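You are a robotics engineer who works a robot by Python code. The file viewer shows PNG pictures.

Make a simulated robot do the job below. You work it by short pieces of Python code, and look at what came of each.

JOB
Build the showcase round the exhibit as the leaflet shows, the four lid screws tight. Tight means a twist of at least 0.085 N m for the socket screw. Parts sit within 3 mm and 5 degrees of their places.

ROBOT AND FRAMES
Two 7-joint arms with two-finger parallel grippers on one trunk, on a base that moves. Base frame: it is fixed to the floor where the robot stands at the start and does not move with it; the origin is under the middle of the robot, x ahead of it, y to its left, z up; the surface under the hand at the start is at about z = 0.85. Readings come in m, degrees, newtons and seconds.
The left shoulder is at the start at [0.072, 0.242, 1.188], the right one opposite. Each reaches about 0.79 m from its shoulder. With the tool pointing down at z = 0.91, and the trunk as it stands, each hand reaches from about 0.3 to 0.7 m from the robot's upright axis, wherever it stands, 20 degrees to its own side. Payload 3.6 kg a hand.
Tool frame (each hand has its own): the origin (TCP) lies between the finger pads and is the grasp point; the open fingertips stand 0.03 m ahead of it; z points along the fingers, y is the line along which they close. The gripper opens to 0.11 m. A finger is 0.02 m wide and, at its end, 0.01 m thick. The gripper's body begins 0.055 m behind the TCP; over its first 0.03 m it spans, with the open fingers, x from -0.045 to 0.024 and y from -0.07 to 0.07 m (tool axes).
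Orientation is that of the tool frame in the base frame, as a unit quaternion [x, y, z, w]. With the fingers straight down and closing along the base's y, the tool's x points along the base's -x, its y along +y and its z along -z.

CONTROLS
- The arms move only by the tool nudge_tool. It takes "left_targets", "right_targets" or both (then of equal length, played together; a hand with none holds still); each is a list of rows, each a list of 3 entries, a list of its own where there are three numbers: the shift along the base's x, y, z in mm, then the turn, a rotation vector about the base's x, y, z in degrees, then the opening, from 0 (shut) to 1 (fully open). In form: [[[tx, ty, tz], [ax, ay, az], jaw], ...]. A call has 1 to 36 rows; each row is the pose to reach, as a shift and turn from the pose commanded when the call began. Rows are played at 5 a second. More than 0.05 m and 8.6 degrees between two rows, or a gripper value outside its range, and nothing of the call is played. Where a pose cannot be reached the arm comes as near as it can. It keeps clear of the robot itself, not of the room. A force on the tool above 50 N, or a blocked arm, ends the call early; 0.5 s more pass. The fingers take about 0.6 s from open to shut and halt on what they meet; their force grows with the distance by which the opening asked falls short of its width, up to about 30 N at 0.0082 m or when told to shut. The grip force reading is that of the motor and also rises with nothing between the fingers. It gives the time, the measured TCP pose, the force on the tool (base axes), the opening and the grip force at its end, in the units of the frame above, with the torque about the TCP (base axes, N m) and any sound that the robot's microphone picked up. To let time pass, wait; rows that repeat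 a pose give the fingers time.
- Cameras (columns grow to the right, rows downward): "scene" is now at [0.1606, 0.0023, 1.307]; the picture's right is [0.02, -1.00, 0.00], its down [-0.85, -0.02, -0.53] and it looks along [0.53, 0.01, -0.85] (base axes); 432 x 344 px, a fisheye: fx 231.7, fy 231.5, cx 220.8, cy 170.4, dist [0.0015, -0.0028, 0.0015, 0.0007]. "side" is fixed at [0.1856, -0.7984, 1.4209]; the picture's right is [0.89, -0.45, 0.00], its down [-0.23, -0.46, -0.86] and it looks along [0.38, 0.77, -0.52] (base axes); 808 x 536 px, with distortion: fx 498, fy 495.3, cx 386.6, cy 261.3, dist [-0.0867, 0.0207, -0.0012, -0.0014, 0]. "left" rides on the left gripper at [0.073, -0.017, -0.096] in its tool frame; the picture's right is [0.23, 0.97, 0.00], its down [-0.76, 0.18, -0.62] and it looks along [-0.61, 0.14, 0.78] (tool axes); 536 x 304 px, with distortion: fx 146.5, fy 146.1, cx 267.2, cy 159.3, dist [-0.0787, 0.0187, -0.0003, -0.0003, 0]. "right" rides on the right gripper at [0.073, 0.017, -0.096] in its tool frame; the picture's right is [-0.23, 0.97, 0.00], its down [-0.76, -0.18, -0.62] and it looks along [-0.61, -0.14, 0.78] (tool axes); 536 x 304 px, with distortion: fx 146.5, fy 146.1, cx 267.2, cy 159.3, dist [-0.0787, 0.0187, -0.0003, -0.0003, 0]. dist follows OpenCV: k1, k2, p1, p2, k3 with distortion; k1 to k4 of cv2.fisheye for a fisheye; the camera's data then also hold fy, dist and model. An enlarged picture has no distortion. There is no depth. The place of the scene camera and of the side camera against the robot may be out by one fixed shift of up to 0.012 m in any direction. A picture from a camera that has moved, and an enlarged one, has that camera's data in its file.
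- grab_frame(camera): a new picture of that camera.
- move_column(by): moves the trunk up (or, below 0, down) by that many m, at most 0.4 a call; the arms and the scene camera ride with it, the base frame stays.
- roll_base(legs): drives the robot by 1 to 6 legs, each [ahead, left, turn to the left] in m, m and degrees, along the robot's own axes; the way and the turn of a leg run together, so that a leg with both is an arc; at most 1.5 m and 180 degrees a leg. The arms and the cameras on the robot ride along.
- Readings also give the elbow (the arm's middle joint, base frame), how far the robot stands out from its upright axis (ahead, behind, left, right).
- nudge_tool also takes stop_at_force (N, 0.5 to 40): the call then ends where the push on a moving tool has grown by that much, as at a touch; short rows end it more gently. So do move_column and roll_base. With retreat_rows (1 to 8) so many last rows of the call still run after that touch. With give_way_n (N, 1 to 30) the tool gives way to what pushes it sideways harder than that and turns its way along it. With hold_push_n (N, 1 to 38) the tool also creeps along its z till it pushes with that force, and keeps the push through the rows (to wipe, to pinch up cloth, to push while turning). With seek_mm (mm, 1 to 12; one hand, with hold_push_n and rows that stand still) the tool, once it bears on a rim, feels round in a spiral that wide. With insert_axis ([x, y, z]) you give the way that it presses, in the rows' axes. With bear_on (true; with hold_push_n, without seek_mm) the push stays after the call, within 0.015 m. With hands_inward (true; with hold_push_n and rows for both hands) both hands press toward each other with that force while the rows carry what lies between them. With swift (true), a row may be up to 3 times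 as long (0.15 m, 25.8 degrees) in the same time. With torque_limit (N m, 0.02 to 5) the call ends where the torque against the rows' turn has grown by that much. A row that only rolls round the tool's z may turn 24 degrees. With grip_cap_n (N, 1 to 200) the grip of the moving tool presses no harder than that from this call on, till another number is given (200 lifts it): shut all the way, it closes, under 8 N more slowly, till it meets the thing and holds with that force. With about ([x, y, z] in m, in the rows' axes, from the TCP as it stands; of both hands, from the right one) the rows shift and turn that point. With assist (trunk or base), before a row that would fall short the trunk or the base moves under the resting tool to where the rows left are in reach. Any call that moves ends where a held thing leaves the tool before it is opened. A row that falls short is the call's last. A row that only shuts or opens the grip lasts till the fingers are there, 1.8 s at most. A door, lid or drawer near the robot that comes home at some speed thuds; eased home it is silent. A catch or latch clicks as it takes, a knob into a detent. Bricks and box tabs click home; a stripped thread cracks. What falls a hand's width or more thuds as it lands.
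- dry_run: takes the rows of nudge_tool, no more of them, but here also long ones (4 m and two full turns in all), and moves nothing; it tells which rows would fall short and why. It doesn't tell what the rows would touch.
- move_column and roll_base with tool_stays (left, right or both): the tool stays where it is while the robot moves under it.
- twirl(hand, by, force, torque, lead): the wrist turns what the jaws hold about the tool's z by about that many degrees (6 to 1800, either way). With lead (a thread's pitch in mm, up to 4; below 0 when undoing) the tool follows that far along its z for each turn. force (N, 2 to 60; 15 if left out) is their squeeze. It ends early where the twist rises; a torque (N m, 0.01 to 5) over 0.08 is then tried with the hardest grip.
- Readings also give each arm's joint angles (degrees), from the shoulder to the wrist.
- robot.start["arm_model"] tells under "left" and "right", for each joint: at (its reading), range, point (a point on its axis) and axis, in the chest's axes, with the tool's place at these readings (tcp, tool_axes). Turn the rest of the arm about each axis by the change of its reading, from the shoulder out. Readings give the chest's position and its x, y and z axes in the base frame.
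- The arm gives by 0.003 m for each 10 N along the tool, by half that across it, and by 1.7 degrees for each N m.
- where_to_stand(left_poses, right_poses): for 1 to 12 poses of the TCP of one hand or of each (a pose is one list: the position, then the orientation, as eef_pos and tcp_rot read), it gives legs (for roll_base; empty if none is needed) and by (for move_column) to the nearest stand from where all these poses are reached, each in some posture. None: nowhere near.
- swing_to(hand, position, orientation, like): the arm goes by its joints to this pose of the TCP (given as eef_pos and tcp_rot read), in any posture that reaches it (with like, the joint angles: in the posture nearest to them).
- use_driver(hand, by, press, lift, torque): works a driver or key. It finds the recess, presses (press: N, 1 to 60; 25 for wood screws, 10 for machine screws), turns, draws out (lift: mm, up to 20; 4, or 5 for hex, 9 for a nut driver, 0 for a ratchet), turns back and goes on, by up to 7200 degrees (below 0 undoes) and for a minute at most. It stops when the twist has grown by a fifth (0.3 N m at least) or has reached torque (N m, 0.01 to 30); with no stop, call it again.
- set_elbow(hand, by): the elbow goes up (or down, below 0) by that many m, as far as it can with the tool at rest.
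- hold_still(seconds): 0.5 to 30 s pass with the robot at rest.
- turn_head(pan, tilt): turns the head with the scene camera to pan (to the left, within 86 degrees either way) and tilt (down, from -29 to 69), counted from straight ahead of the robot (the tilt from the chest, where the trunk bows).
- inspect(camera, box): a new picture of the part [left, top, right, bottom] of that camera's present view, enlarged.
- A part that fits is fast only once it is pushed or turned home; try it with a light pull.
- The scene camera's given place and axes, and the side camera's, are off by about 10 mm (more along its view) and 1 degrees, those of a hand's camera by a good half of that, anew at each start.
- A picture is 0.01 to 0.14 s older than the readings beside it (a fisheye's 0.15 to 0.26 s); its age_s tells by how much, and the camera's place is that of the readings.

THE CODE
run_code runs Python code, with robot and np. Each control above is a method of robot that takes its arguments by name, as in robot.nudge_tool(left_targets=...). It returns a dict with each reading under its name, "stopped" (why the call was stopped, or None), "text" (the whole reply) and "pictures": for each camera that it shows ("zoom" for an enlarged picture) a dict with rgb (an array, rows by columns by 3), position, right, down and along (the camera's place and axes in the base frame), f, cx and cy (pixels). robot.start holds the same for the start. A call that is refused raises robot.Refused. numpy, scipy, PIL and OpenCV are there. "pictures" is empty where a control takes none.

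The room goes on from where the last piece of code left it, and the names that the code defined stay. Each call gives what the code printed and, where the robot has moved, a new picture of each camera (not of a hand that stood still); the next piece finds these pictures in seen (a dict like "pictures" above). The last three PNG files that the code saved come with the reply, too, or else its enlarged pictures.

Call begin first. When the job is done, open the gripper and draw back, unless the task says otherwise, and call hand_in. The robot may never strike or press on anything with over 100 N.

Request:
begin()

```text
The code runs in /workdir/runs/start0.
clock: 0.0
left_eef_pos: [0.3622, 0.4395, 1.1211]
left_tcp_rot: [-0.001, 1.0, 0.001, 0.001]
left_wrist_force: [0.8, -0.2, -0.3]
left_torque: [0.02, 0.01, -0.01]
left_opening: 0.1101
left_grasp_force: 0.1
left_joint angles: [74.5, 84.3, -40.2, 114.8, 163.4, -152.7, 95.6]
left_elbow: [0.125, 0.5488, 1.1834]
right_eef_pos: [0.4094, 0.0402, 1.119]
right_tcp_rot: [0.0, 1.0, 0.0, 0.001]
right_wrist_force: [0.2, -0.5, -0.4]
right_torque: [0.0, -0.05, 0.0]
right_opening: 0.1104
right_grasp_force: 0.1
right_joint angles: [123.8, 5.7, -96.5, 92.7, -97.0, 103.1, -127.6]
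right_elbow: [0.3559, -0.2447, 1.3169]
trunk travel left (down, up): [-0.304, 0.459]
robot x, y, heading: [-0.0005, -0.0018, -0.1]
stands out: [0.469, 0.279, 0.617, 0.307]
chest position: [0.053, 0.0009, 1.1909]
chest axes: [[0.9895, 0.0, -0.1444], [0.0, 1.0, -0.0002], [0.1444, 0.0002, 0.9895]]
head pan, tilt: [1.4, 58.0]
at 0 s; pictures: scene, right, left, side
```

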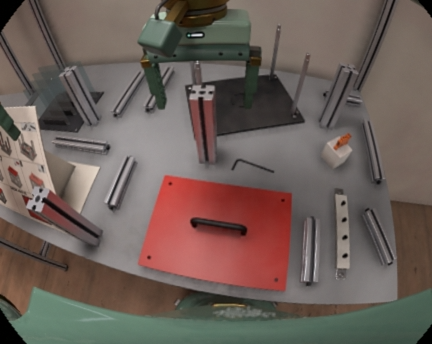

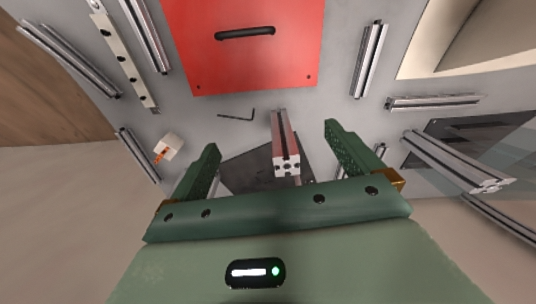

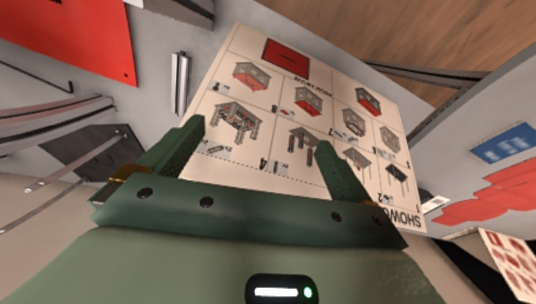

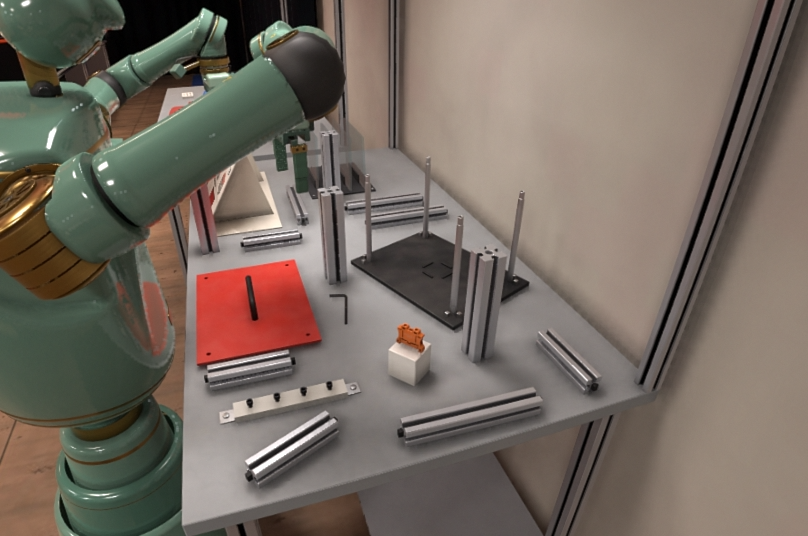

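```python
print(robot.start.keys())
print(robot.start['arm_model'])
r=robot.inspect(camera='left',box=[180,10,440,250])
print(r['text'])
print({k:(v.shape if k=='rgb' else v) for k,v in r['pictures']['zoom'].items()})
import os; print(os.getcwd(), os.listdir('.'))
```

```text
dict_keys(['stopped', 'text', 'clock', 'left_eef_pos', 'left_tcp_rot', 'left_wrist_force', 'left_torque', 'left_opening', 'left_grasp_force', 'left_joint angles', 'left_elbow', 'right_eef_pos', 'right_tcp_rot', 'right_wrist_force', 'right_torque', 'right_opening', 'right_grasp_force', 'right_joint angles', 'right_elbow', 'trunk travel left (down, up)', 'robot x, y, heading', 'stands out', 'chest position', 'chest axes', 'head pan, tilt', 'pictures', 'arm_model'])
{'left': {'at': [74.48, 84.32, -40.2, 114.75, 163.45, -152.69, 95.61], 'range': [[-66.0, 170.0], [-23.0, 147.0], [-147.0, 147.0], [2.0, 144.0], [-164.0, 164.0], [-164.0, 164.0], [-172.0, 172.0]], 'point': [[0.0194, 0.1734, 0.0002], [0.0194, 0.2414, 0.0003], [0.0283, 0.3346, -0.0022], [0.0731, 0.55, 0.0085], [0.1509, 0.5319, 0.063], [0.2895, 0.4389, 0.1655], [0.2974, 0.4389, 0.1111]], 'axis': [[0.0, -1.0, -0.0002], [0.2671, -0.0002, 0.9637], [-0.0953, -0.9951, 0.0262], [0.56, -0.0754, -0.8251], [-0.7075, 0.4747, -0.5235], [-0.925, 0.0836, 0.3706], [-0.1443, -0.0003, 0.9895]], 'slides': [False, False, False, False, False, False, False], 'tcp': [0.3169, 0.439, -0.0225], 'tool_axes': [[-0.9895, -0.0009, -0.1443], [-0.001, 1.0, 0.0002], [0.1443, 0.0003, -0.9895]]}, 'right': {'at': [123.78, 5.66, -96.48, 92.72, -96.95, 103.09, -127.62], 'range': [[-66.0, 170.0], [-23.0, 147.0], [-147.0, 147.0], [2.0, 144.0], [-164.0, 164.0], [-164.0, 164.0], [-172.0, 172.0]], 'point': [[0.0194, -0.1739, 0.0002], [0.0194, -0.242, 0.0001], [0.0968, -0.2512, 0.052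], [0.2816, -0.2439, 0.1717], [0.3155, -0.154, 0.1818], [0.336, 0.0404, 0.169], [0.344, 0.0404, 0.1146]], 'axis': [[0.0, -1.0, -0.0002], [0.5564, 0.0002, -0.8309], [0.8269, -0.0987, 0.5536], [-0.5436, 0.1121, 0.8319], [0.1047, 0.9924, -0.0653], [-0.6065, 0.529, -0.5936], [0.1443, 0.0007, -0.9895]], 'slides': [False, False, False, False, False, False, False], 'tcp': [0.3635, 0.0405, -0.019], 'tool_axes': [[-0.9895, 0.0001, -0.1443], [0.0, 1.0, 0.0007], [0.1443, 0.0007, -0.9895]]}}
1.17 times; it has an f, cx and cy of its own
{'position': array([0.2894, 0.4211, 1.2166]), 'right': array([-2.283e-01,  9.736e-01,  5.000e-04]), 'down': array([0.762 , 0.1784, 0.6226]), 'along': array([ 0.6061,  0.1426, -0.7826]), 'f': 171.4, 'cx': 212.8, 'cy': 189.8, 'age_s': 0.094, 'rgb': (306, 536, 3)}
/workdir/runs/start0 ['now.json', '.link', '.new', '.mark', '.shown', 'printed.txt', 'pics']
at 0 s; pictures: 002_zoom.png
```

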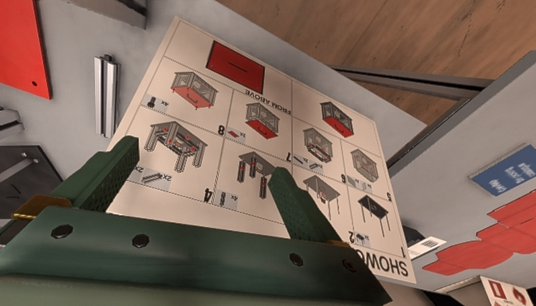

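```python
import cv2, numpy as np
from PIL import Image
from scipy.spatial.transform import Rotation as R
def save(name,rgb,scale=1,rot=0):
    im=Image.fromarray(np.asarray(rgb).astype(np.uint8))
    if rot: im=im.rotate(rot,expand=True)
    if scale!=1: im=im.resize((int(im.width*scale),int(im.height*scale)),Image.LANCZOS)
    im.save(name+'.png')
r=robot.turn_head(pan=55,tilt=45)
print(r['text'])
r=robot.grab_frame(camera='scene')
print({k:(v.shape if k=='rgb' else v) for k,v in r['pictures']['scene'].items()})
print({k:(v.shape if k=='rgb' else v) for k,v in robot.start['pictures']['left'].items()})
print({k:(v.shape if k=='rgb' else v) for k,v in robot.start['pictures']['side'].items()})
```

```text
clock: 1.6
left_eef_pos: [0.3622, 0.4395, 1.1211]
left_tcp_rot: [-0.001, 1.0, 0.001, 0.001]
left_wrist_force: [0.1, -0.2, 0.4]
left_torque: [0.0, 0.03, -0.03]
left_opening: 0.1101
left_grasp_force: 0.0
left_joint angles: [74.5, 84.3, -40.2, 114.8, 163.4, -152.7, 95.6]
left_elbow: [0.125, 0.5488, 1.1834]
right_eef_pos: [0.4094, 0.0402, 1.119]
right_tcp_rot: [0.0, 1.0, 0.0, 0.001]
right_wrist_force: [0.3, -0.5, -0.2]
right_torque: [0.02, 0.03, 0.04]
right_opening: 0.1104
right_grasp_force: 0.1
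right_joint angles: [123.8, 5.7, -96.5, 92.7, -97.0, 103.1, -127.6]
right_elbow: [0.3559, -0.2447, 1.3169]
trunk travel left (down, up): [-0.304, 0.459]
robot x, y, heading: [-0.0005, -0.0018, -0.1]
stands out: [0.469, 0.279, 0.617, 0.307]
chest position: [0.053, 0.0009, 1.1909]
chest axes: [[0.9895, 0.0, -0.1444], [0.0, 1.0, -0.0002], [0.1444, 0.0002, 0.9895]]
head pan, tilt: [54.9, 45.0]
{'position': array([0.1353, 0.0825, 1.328 ]), 'right': array([ 8.179e-01, -5.753e-01, -2.000e-04]), 'down': array([-0.4068, -0.5781, -0.7073]), 'along': array([ 0.4068,  0.5786, -0.7069]), 'f': 231.7, 'cx': 220.8, 'cy': 170.4, 'fy': 231.5, 'dist': array([ 0.0015, -0.0028,  0.0015,  0.0007]), 'model': 'fisheye', 'age_s': 0.225, 'rgb': (344, 432, 3)}
{'position': array([0.2894, 0.4211, 1.2166]), 'right': array([-2.283e-01,  9.736e-01,  5.000e-04]), 'down': array([0.762 , 0.1784, 0.6226]), 'along': array([ 0.6061,  0.1426, -0.7826]), 'f': 146.5, 'cx': 267.2, 'cy': 159.3, 'fy': 146.1, 'dist': array([-0.0787,  0.0187, -0.0003, -0.0003,  0.    ]), 'model': 'radial', 'age_s': 0.094, 'rgb': (304, 536, 3)}
{'position': array([ 0.1856, -0.7984,  1.4209]), 'right': array([ 0.8949, -0.4463,  0.    ]), 'down': array([-0.23  , -0.4612, -0.857 ]), 'along': array([ 0.3825,  0.7669, -0.5153]), 'f': 498.0, 'cx': 386.6, 'cy': 261.3, 'fy': 495.3, 'dist': array([-0.0867,  0.0207, -0.0012, -0.0014,  0.    ]), 'model': 'radial', 'age_s': 0.087, 'rgb': (536, 808, 3)}
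at 2 s; pictures: scene, side
```

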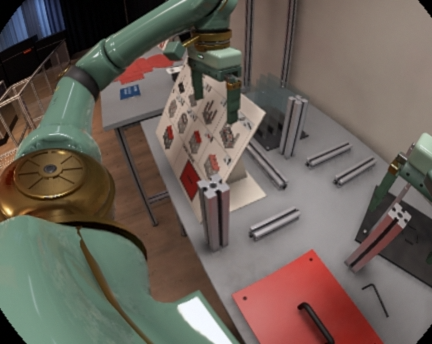

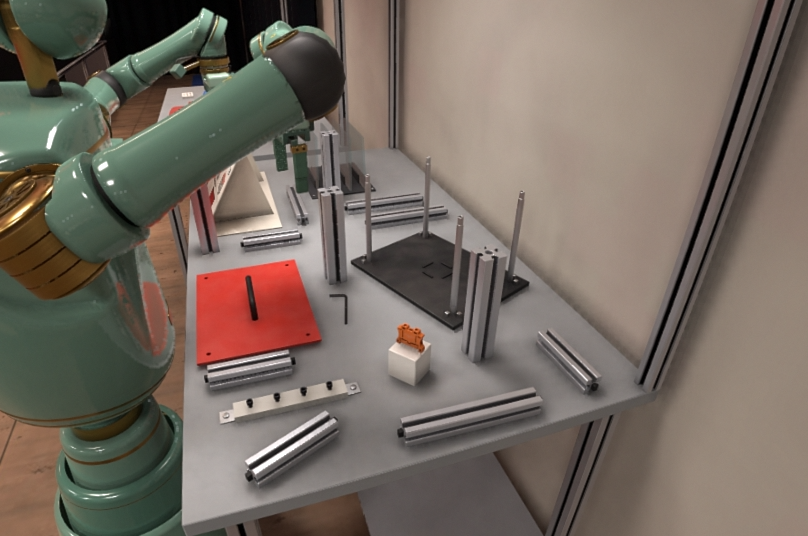

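```python
import time, math
S={}
def upd(r):
    for k,v in r.items():
        if k not in('pictures','text'): S[k]=v
    return r
upd(r0:=robot.start)
def pose(h):
    return np.array(S[h+'_eef_pos'],float), R.from_quat(S[h+'_tcp_rot'])
CMD={h:pose(h) for h in('left','right')}
JAW={'left':1.0,'right':1.0}
DOWN=R.from_quat([0,1,0,0])
def Rz(a): return R.from_euler('z',a,degrees=True)
def Ry(a): return R.from_euler('y',a,degrees=True)
def Rx(a): return R.from_euler('x',a,degrees=True)
def down(yaw=0,pitch=0): return Rz(yaw)*Ry(pitch)*DOWN
def mkrows(p0,r0,way,jaw0,step=0.04,astep=7.5):
    # way: list of (p,r,jaw)
    rows=[];pc,rc=p0,r0
    for (p,r,j) in way:
        p=np.array(p,float)
        d=np.linalg.norm(p-pc); rv=(r*rc.inv()).as_rotvec(); a=np.degrees(np.linalg.norm(rv))
        n=max(1,int(np.ceil(d/step)),int(np.ceil(a/astep)))
        for i in range(1,n+1):
            pi=pc+(p-pc)*i/n; ri=R.from_rotvec(rv*i/n)*rc
            rows.append([[float(x) for x in (pi-p0)*1000],[float(x) for x in np.degrees((ri*r0.inv()).as_rotvec())],float(j)])
        pc,rc=p,r
    return rows
def brief(h,r=None):
    p,q=pose(h)
    z=q.apply([0,0,1]); y=q.apply([0,1,0])
    print(h,'p',np.round(p,4),'z',np.round(z,3),'yaw',round(float(np.degrees(np.arctan2(-y[0],y[1]))),1),'F',S[h+'_wrist_force'],'T',S[h+'_torque'],'op',S[h+'_opening'],'gf',S[h+'_grasp_force'],'stop',S.get('stopped'))
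r=robot.dry_run(left_targets=mkrows(*pose('left'),[([0.22,0.47,1.20],down(0,-30),1)],1))
print(r['text'])
```

```text
every row is in reach
at 2 s; pictures: scene, side
```

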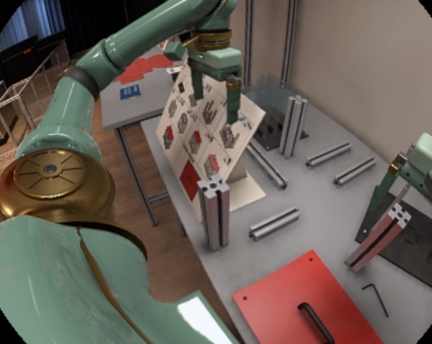

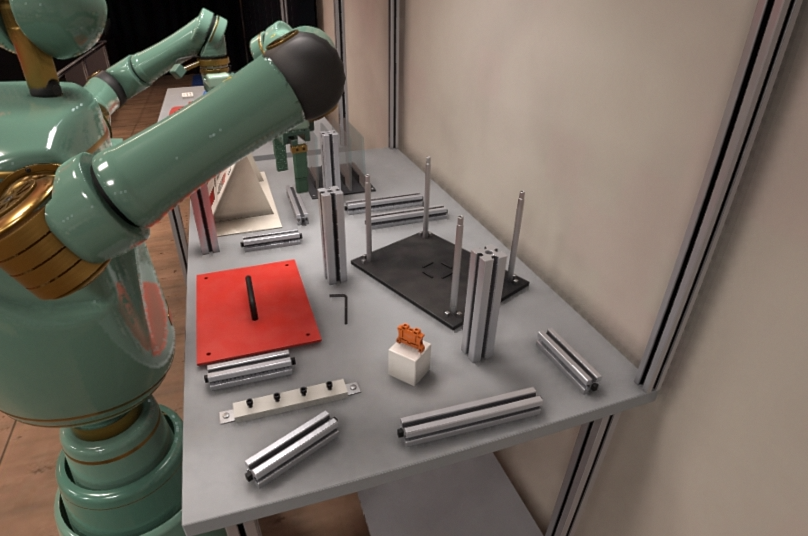

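```python
LAST={}
def go(h,way,step=0.04,astep=7.5,quiet=False,hold=0,**kw):
    # way: list of (p,r,jaw); None keeps the last
    p0,r0=pose(h)
    w=[];pc,rc,jc=p0,r0,JAW[h]
    for it in way:
        p,r,j=(list(it)+[None,None])[:3]
        pc=pc if p is None else np.array(p,float); rc=rc if r is None else r; jc=jc if j is None else j
        w.append((pc,rc,jc))
    rows=mkrows(p0,r0,w,JAW[h],step,astep)
    rows+= [rows[-1]]*hold
    if len(rows)>36: raise Exception('too many rows %d'%len(rows))
    res=upd(robot.nudge_tool(**{h+'_targets':rows},**kw))
    JAW[h]=jc; LAST['r']=res
    if not quiet: brief(h)
    if res['stopped'] and quiet: print('STOP',res['stopped'])
    return res
r=go('left',[([0.34,0.45,1.18],),([0.22,0.47,1.20],down(0,-30))])
print(r['text']); print(r['pictures'].keys())
```

```text
left p [0.3516 0.4455 1.1531] z [ 0.002  0.002 -1.   ] yaw 0.0 F [-0.4, -0.5, 0.3] T [0.04, 0.02, 0.02] op 0.1101 gf 0.0 stop None
clock: 4.6
left_eef_pos: [0.3516, 0.4455, 1.1531]
left_tcp_rot: [0.0, 1.0, 0.001, 0.001]
left_wrist_force: [-0.4, -0.5, 0.3]
left_torque: [0.04, 0.02, 0.02]
left_opening: 0.1101
left_grasp_force: 0.0
left_joint angles: [128.4, 86.4, -95.2, 113.9, 162.6, -147.6, 89.8]
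left_elbow: [0.1112, 0.5497, 1.2249]
left hand out of reach, approached as far as the arm can: row 2 (row 2: joint 1, 5 at its end (1 is at the shoulder); short by 0.032 m and 0.0 degrees)
right_eef_pos: [0.4092, 0.0402, 1.119]
right_tcp_rot: [0.0, 1.0, 0.0, 0.0]
right_wrist_force: [-0.1, -0.8, -0.4]
right_torque: [0.01, -0.02, -0.01]
right_opening: 0.1104
right_grasp_force: 0.0
right_joint angles: [119.9, 5.7, -96.0, 92.8, -100.1, 103.4, -127.3]
right_elbow: [0.3562, -0.2451, 1.3218]
left joints allow a turn about the tool's z of: [260.0, -80.0]
trunk travel left (down, up): [-0.304, 0.459]
robot x, y, heading: [-0.0005, -0.0018, -0.1]
stands out: [0.469, 0.279, 0.615, 0.307]
chest position: [0.0468, -0.0007, 1.2061]
chest axes: [[0.9914, 0.0, -0.1306], [0.0, 1.0, -0.0001], [0.1306, 0.0001, 0.9914]]
head pan, tilt: [54.9, 45.0]
dict_keys([])
at 5 s; pictures: scene, left, side
```

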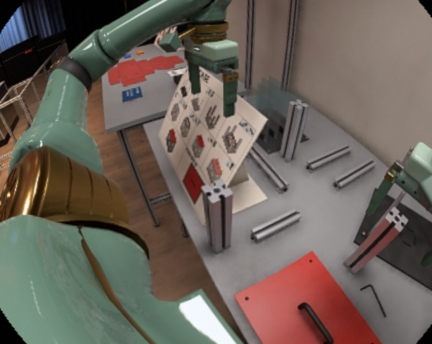

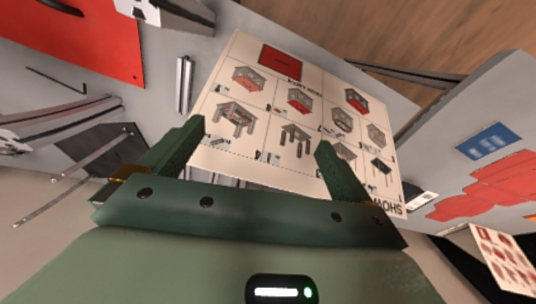

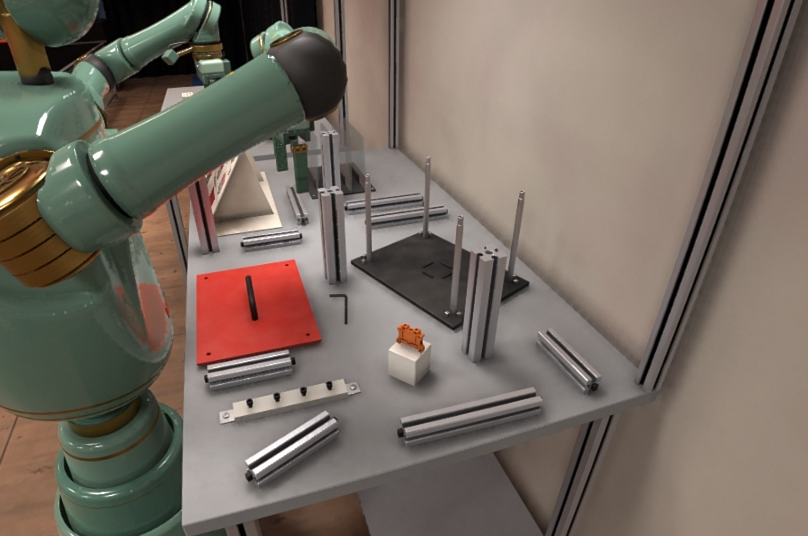

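```python
AM=robot.start['arm_model']
def chest():
    return np.array(S['chest position']), np.array(S['chest axes']).T   # columns are axes
def fk(h,q,ch=None,allpts=False):
    m=AM[h]; Rm=np.eye(3); t=np.zeros(3); pts=[]; axs=[]
    for i in range(7):
        a=np.array(m['axis'][i]); a=a/np.linalg.norm(a); p=np.array(m['point'][i])
        pts.append(Rm@p+t); axs.append(Rm@a)
        Ri=R.from_rotvec(a*np.radians(q[i]-m['at'][i])).as_matrix()
        t=Rm@(p-Ri@p)+t; Rm=Rm@Ri
    p=Rm@np.array(m['tcp'])+t; Rt=Rm@np.array(m['tool_axes']).T
    cp,cR=ch if ch is not None else chest()
    if allpts: return cp+cR@p, cR@Rt, np.array([cp+cR@x for x in pts]), np.array([cR@x for x in axs])
    return cp+cR@p, cR@Rt
for h in('left','right'):
    p,Rt,pts,axs=fk(h,S[h+'_joint angles'],allpts=True); print(p,S[h+'_eef_pos']); print(np.round(Rt,3)); print(np.round(pts,3))
r=robot.inspect(camera='scene',box=[150,55,280,225]); save('a',r['pictures']['zoom']['rgb'],2); print(r['text'],r['pictures']['zoom']['rgb'].shape)
```

```text
[0.35167846 0.44351019 1.1526746 ] [0.3516, 0.4455, 1.1531]
[[-1.    -0.     0.   ]
 [-0.     1.     0.001]
 [-0.     0.001 -1.   ]]
[[0.066 0.173 1.204]
 [0.066 0.241 1.204]
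 [0.071 0.334 1.207]
 [0.109 0.55  1.226]
 [0.195 0.534 1.268]
 [0.352 0.443 1.343]
 [0.352 0.443 1.288]]
[0.40836809 0.03964906 1.11912895] [0.4092, 0.0402, 1.119]
[[-1.     0.    -0.001]
 [ 0.     1.    -0.001]
 [ 0.001 -0.001 -1.   ]]
[[ 0.066 -0.175  1.204]
 [ 0.066 -0.243  1.204]
 [ 0.152 -0.252  1.239]
 [ 0.357 -0.245  1.32 ]
 [ 0.392 -0.155  1.324]
 [ 0.409  0.04   1.309]
 [ 0.409  0.04   1.254]]
2.29 times; it has an f, cx and cy of its own (432, 432, 3)
at 5 s; pictures: a.png
```

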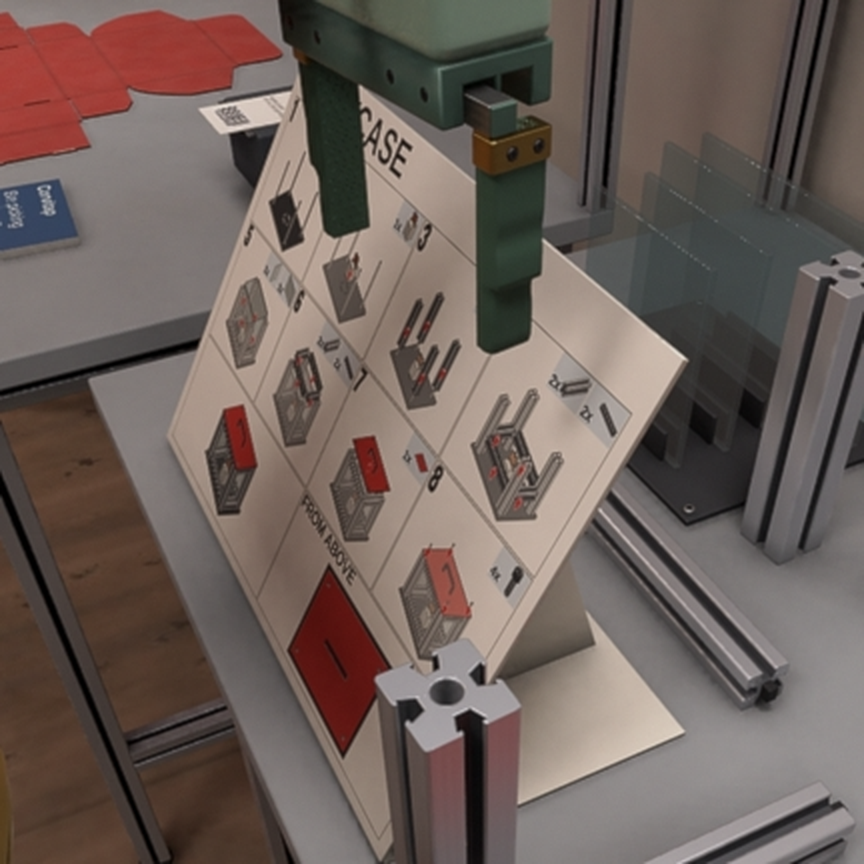

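```python
r=upd(robot.turn_head(pan=0,tilt=0))
a=robot.grab_frame(camera='scene')['pictures']['scene']['rgb']
r=upd(robot.turn_head(pan=-60,tilt=30))
b=robot.grab_frame(camera='scene')['pictures']['scene']['rgb']
r=upd(robot.turn_head(pan=70,tilt=25))
c=robot.grab_frame(camera='scene')['pictures']['scene']['rgb']
save('a',np.hstack([c,a,b]),1.3)
from scipy.optimize import least_squares
def ik(h,p,Rt,q0,ch=None,wq=1e-4,margin=3):
    rg=np.array(AM[h]['range']); lo=rg[:,0]+margin; hi=rg[:,1]-margin
    Rt=Rt.as_matrix() if hasattr(Rt,'as_matrix') else Rt
    q0=np.clip(q0,lo+1e-3,hi-1e-3); mid=(lo+hi)/2
    def f(q):
        pp,RR=fk(h,q,ch)
        return np.r_[pp-p,0.2*R.from_matrix(RR@Rt.T).as_rotvec(),wq*np.radians(q-q0)]
    s=least_squares(f,q0,bounds=(lo,hi),xtol=1e-6,ftol=1e-8,max_nfev=60)
    return s.x,np.linalg.norm(s.fun[:6])
def postures(h,p,Rt,ch=None,n=25,seed=0):
    rng=np.random.default_rng(seed); rg=np.array(AM[h]['range']); out=[]
    for i in range(n):
        q,e=ik(h,np.array(p),Rt,rng.uniform(rg[:,0],rg[:,1]),ch)
        if e<1e-3:
            el=fk(h,q,ch,True)[2][3]
            out.append((np.min(np.minimum(q-rg[:,0],rg[:,1]-q)),np.round(q),np.round(el,2)))
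    return sorted(out,key=lambda x:-x[0])
cp,cR=chest()
t=time.time()
for o in postures('left',[0.45,0.2,1.05],down(0),(cp+[0,0,0.15],cR),n=20): print(o)
print(time.time()-t)
```

```text
(np.float64(36.46954901038298), array([  60.,   41.,  -62.,  108.,  106., -122.,   99.]), array([0.27, 0.43, 1.21]))
(np.float64(32.424090254178566), array([  94.,   44., -107.,  108., -123.,   86., -140.]), array([0.31, 0.44, 1.33]))
(np.float64(24.40238895187278), array([  80.,   45.,  -89.,  108., -136.,  100., -148.]), array([0.3 , 0.44, 1.28]))
(np.float64(20.094647672840694), array([  46.,   33.,  -43.,  108.,  109., -144.,  106.]), array([0.25, 0.39, 1.15]))
(np.float64(19.88312865158187), array([  46.,   33.,  -43.,  108.,  109., -144.,  106.]), array([0.25, 0.39, 1.15]))
(np.float64(15.306696007334637), array([  68.,   44.,  -73.,  108., -148.,  113., -157.]), array([0.28, 0.44, 1.24]))
(np.float64(3.034961813625415), array([ 120.,   28., -144.,  108.,  -93.,   52., -129.]), array([0.34, 0.37, 1.44]))
(np.float64(3.0001089326304395), array([  40.,   27.,  -34.,  108.,  115., -161.,  115.]), array([0.24, 0.37, 1.13]))
(np.float64(3.000020336837622), array([ 40.,  27., -34., 108., 152., 161., 152.]), array([0.24, 0.37, 1.13]))
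3.5548033714294434
at 10 s; pictures: scene, side, a.png
```

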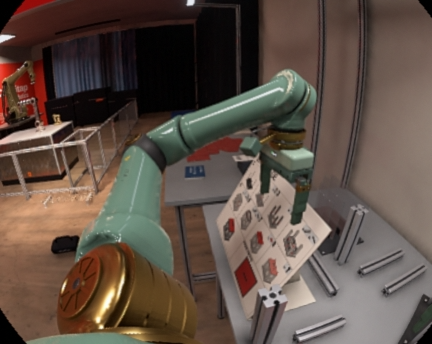

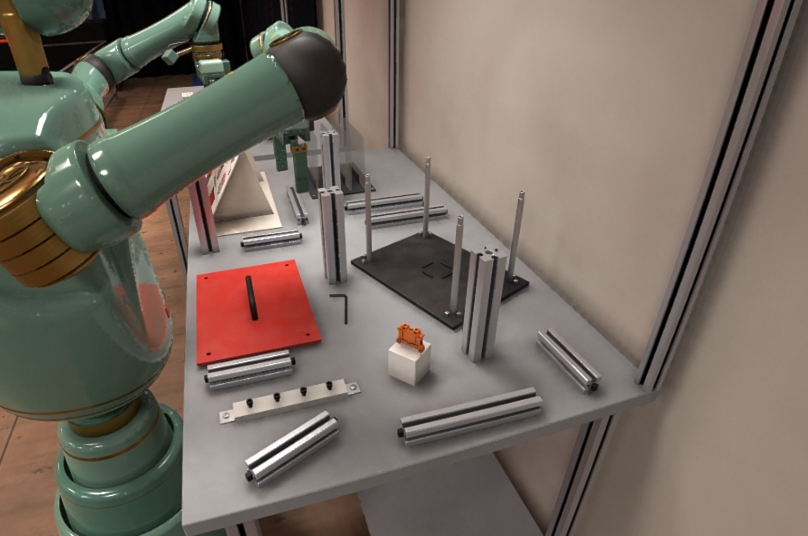

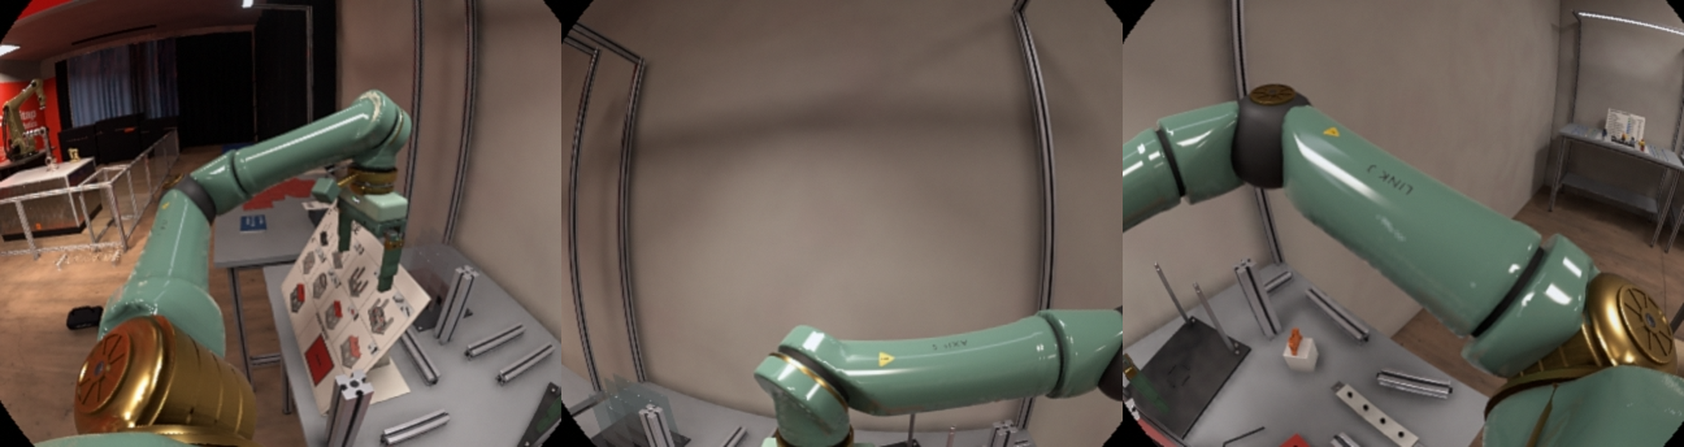

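```python
r=upd(robot.move_column(by=0.2)); print(r['text'])
r=upd(robot.turn_head(pan=0,tilt=58))
```

```text
clock: 13.5
left_eef_pos: [0.3515, 0.4442, 1.3519]
left_tcp_rot: [-0.002, 1.0, 0.0, 0.003]
left_wrist_force: [0.5, 0.0, 0.0]
left_torque: [0.04, 0.02, -0.03]
left_opening: 0.1101
left_grasp_force: 0.1
left_joint angles: [103.7, 80.5, -78.1, 106.9, 158.4, -146.8, 87.6]
left_elbow: [0.1051, 0.5434, 1.4262]
right_eef_pos: [0.4092, 0.0419, 1.3177]
right_tcp_rot: [0.0, 1.0, 0.0, 0.0]
right_wrist_force: [-0.1, 0.6, -0.5]
right_torque: [-0.01, -0.01, 0.0]
right_opening: 0.1104
right_grasp_force: 0.0
right_joint angles: [117.3, 3.1, -103.8, 83.8, -92.5, 98.2, -134.5]
right_elbow: [0.3111, -0.2296, 1.5358]
trunk travel left (down, up): [-0.52, 0.243]
robot x, y, heading: [-0.0005, -0.0018, -0.1]
stands out: [0.469, 0.279, 0.609, 0.302]
chest position: [0.0102, 0.0005, 1.406]
chest axes: [[0.9997, 0.0, -0.023], [0.0, 1.0, -0.0004], [0.023, 0.0004, 0.9997]]
head pan, tilt: [70.0, 25.0]
at 15 s; pictures: scene, right, left, side
```

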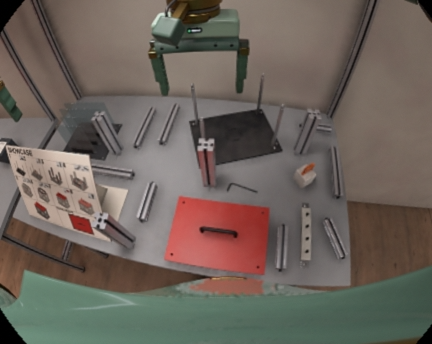

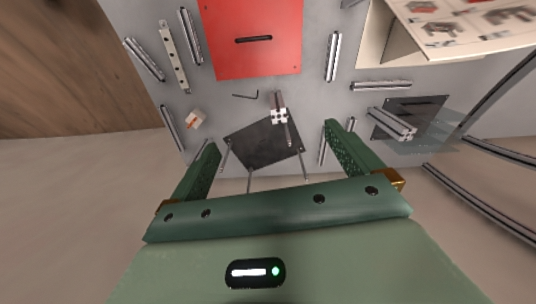

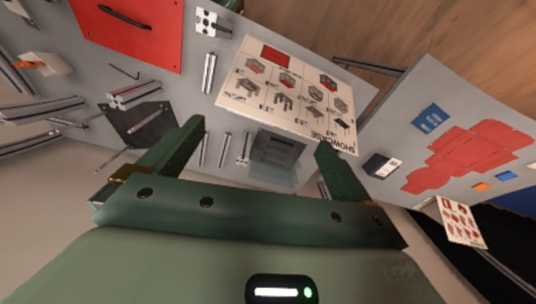

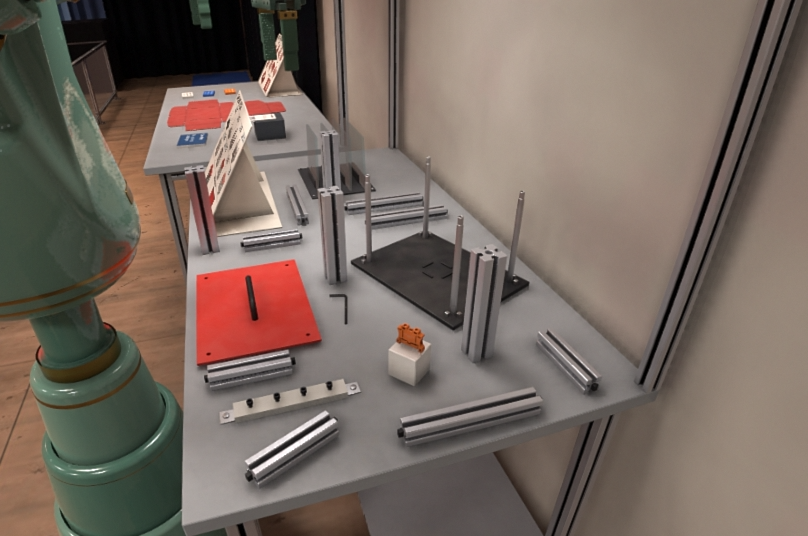

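```python
cp,cR=chest()
q=S['left_joint angles']
for p,rr in [([0.30,0.47,1.25],down(0,-20)),([0.22,0.47,1.20],down(0,-35)),([0.20,0.50,1.13],down(0,-45))]:
    q,e=ik('left',np.array(p),rr,np.array(q)); print(np.round(q),e)
r=go('left',[([0.32,0.47,1.26],down(0,-20)),([0.22,0.47,1.18],down(0,-40))])
print(S['left_joint angles'])
```

```text
[109. 109. -99. 130. 113. -97.  51.] 1.8622629872499156e-06
[ 120.  142. -111.  141.   98.  -84.   25.] 0.006456182725972777
[ 100.  144. -124.  132.   82.  -34.   -3.] 1.9058749127260376e-07
left p [0.2206 0.4686 1.1813] z [ 0.638  0.005 -0.77 ] yaw 0.0 F [0.4, 0.5, -0.2] T [0.01, -0.01, -0.02] op 0.1101 gf 0.0 stop None
[98.6, 139.5, -111.1, 142.6, 82.6, -52.6, 20.9]
at 17 s; pictures: scene, left, side
```

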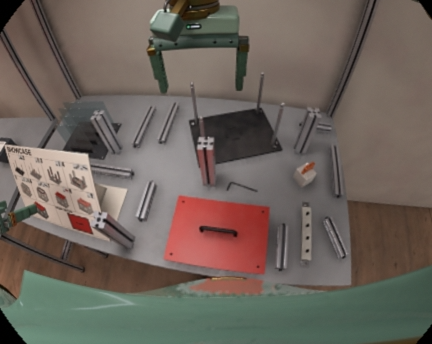

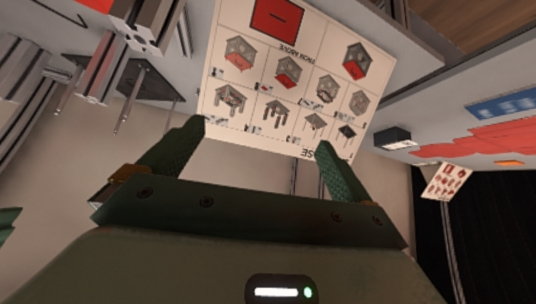

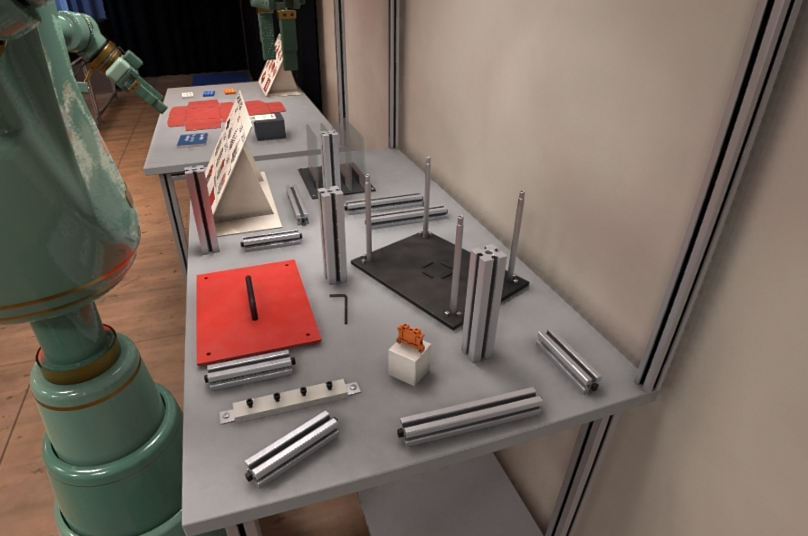

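```python
def zoom(cam,box):
    r=robot.inspect(camera=cam,box=[int(round(b)) for b in box]); return r['pictures']['zoom']
z1=zoom('left',[200,75,305,140]); z2=zoom('left',[290,85,385,160]); z3=zoom('left',[210,0,390,110])
save('a',z1['rgb'],2.4,180); save('b',z2['rgb'],2.4,180); save('c',z3['rgb'],2.4,180)
print(z1['f'],z2['f'],z3['f'])
```

```text
654.0 560.3 362.4
at 17 s; pictures: a.png, b.png, c.png
```

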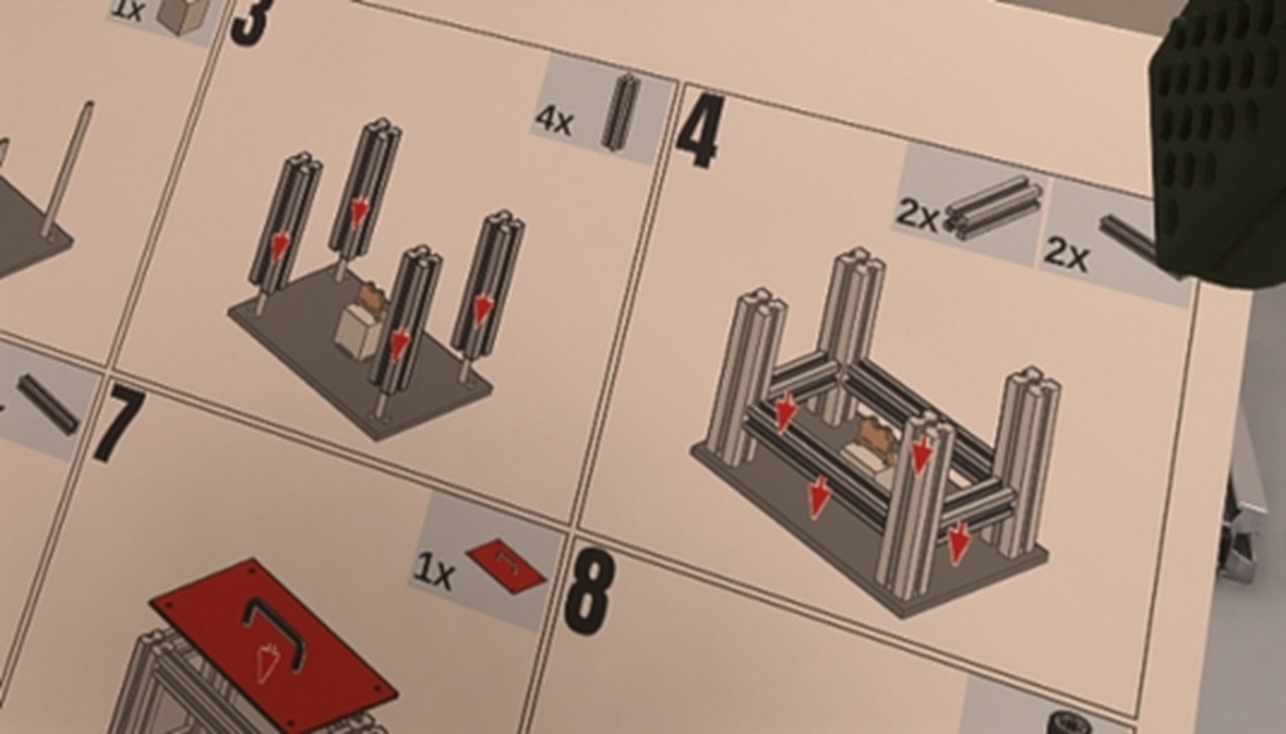

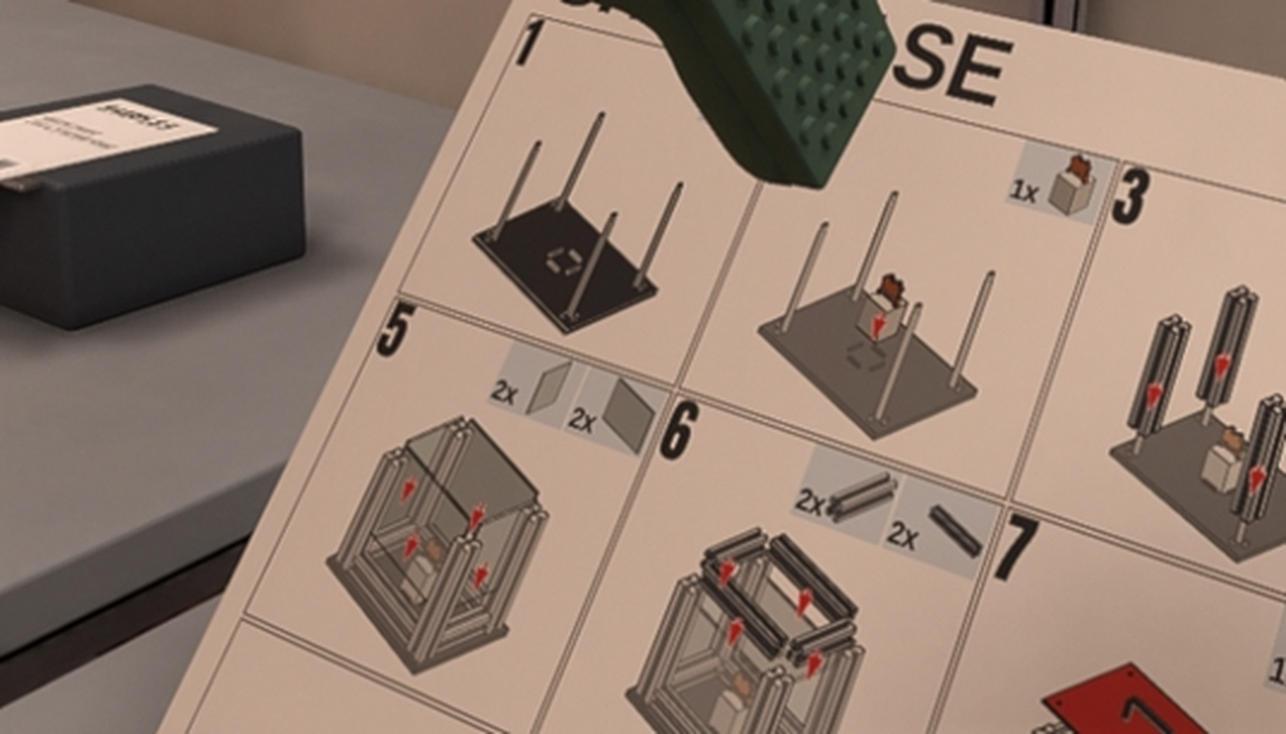

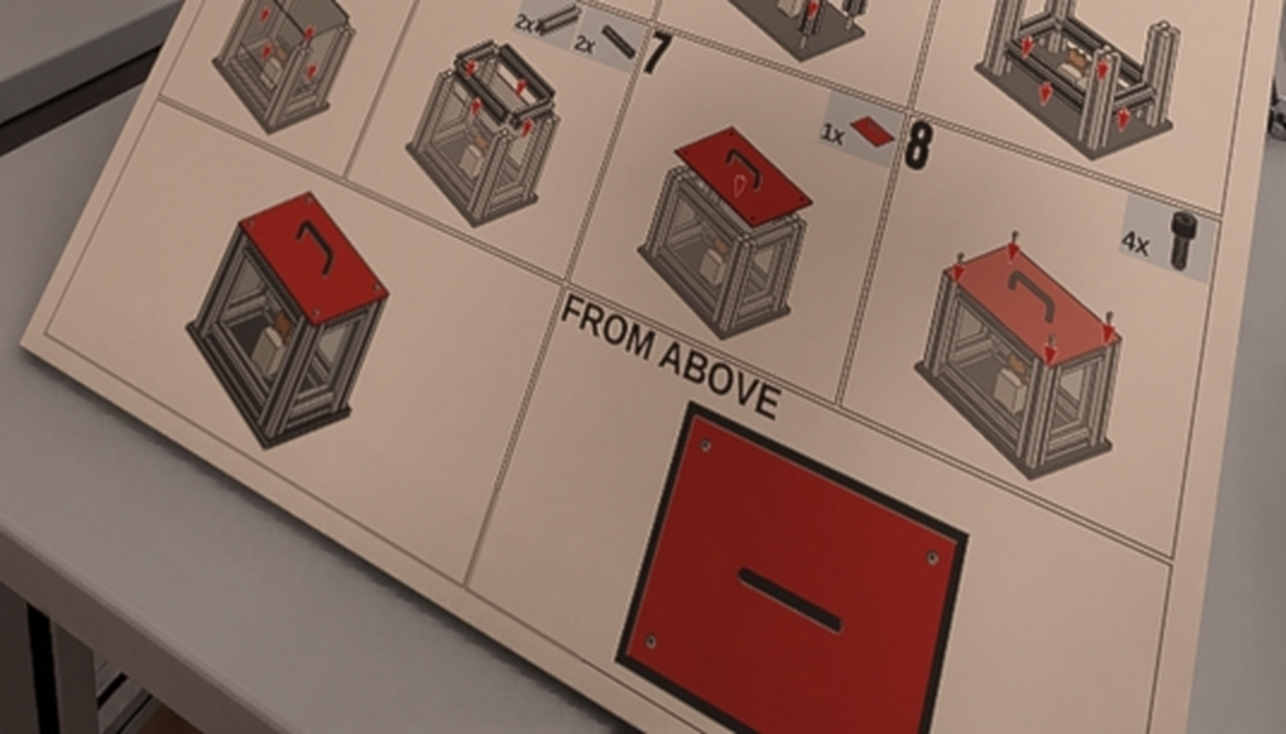

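```python
z1=zoom('left',[300,108,335,138]); z2=zoom('left',[255,95,300,128]); z3=zoom('left',[210,80,255,118]); z4=zoom('left',[335,38,378,82]); z5=zoom('left',[310,72,350,108]); z6=zoom('left',[218,35,262,78])
save('a',np.vstack([z2['rgb'],z1['rgb']]),2,180); save('b',np.vstack([z4['rgb'],z3['rgb']]),2,180); save('c',np.vstack([z6['rgb'],z5['rgb']]),2,180)
print(z1['f'],z2['f'],z3['f'])
```

```text
1430.5 1313.0 1106.6
at 17 s; pictures: a.png, b.png, c.png
```

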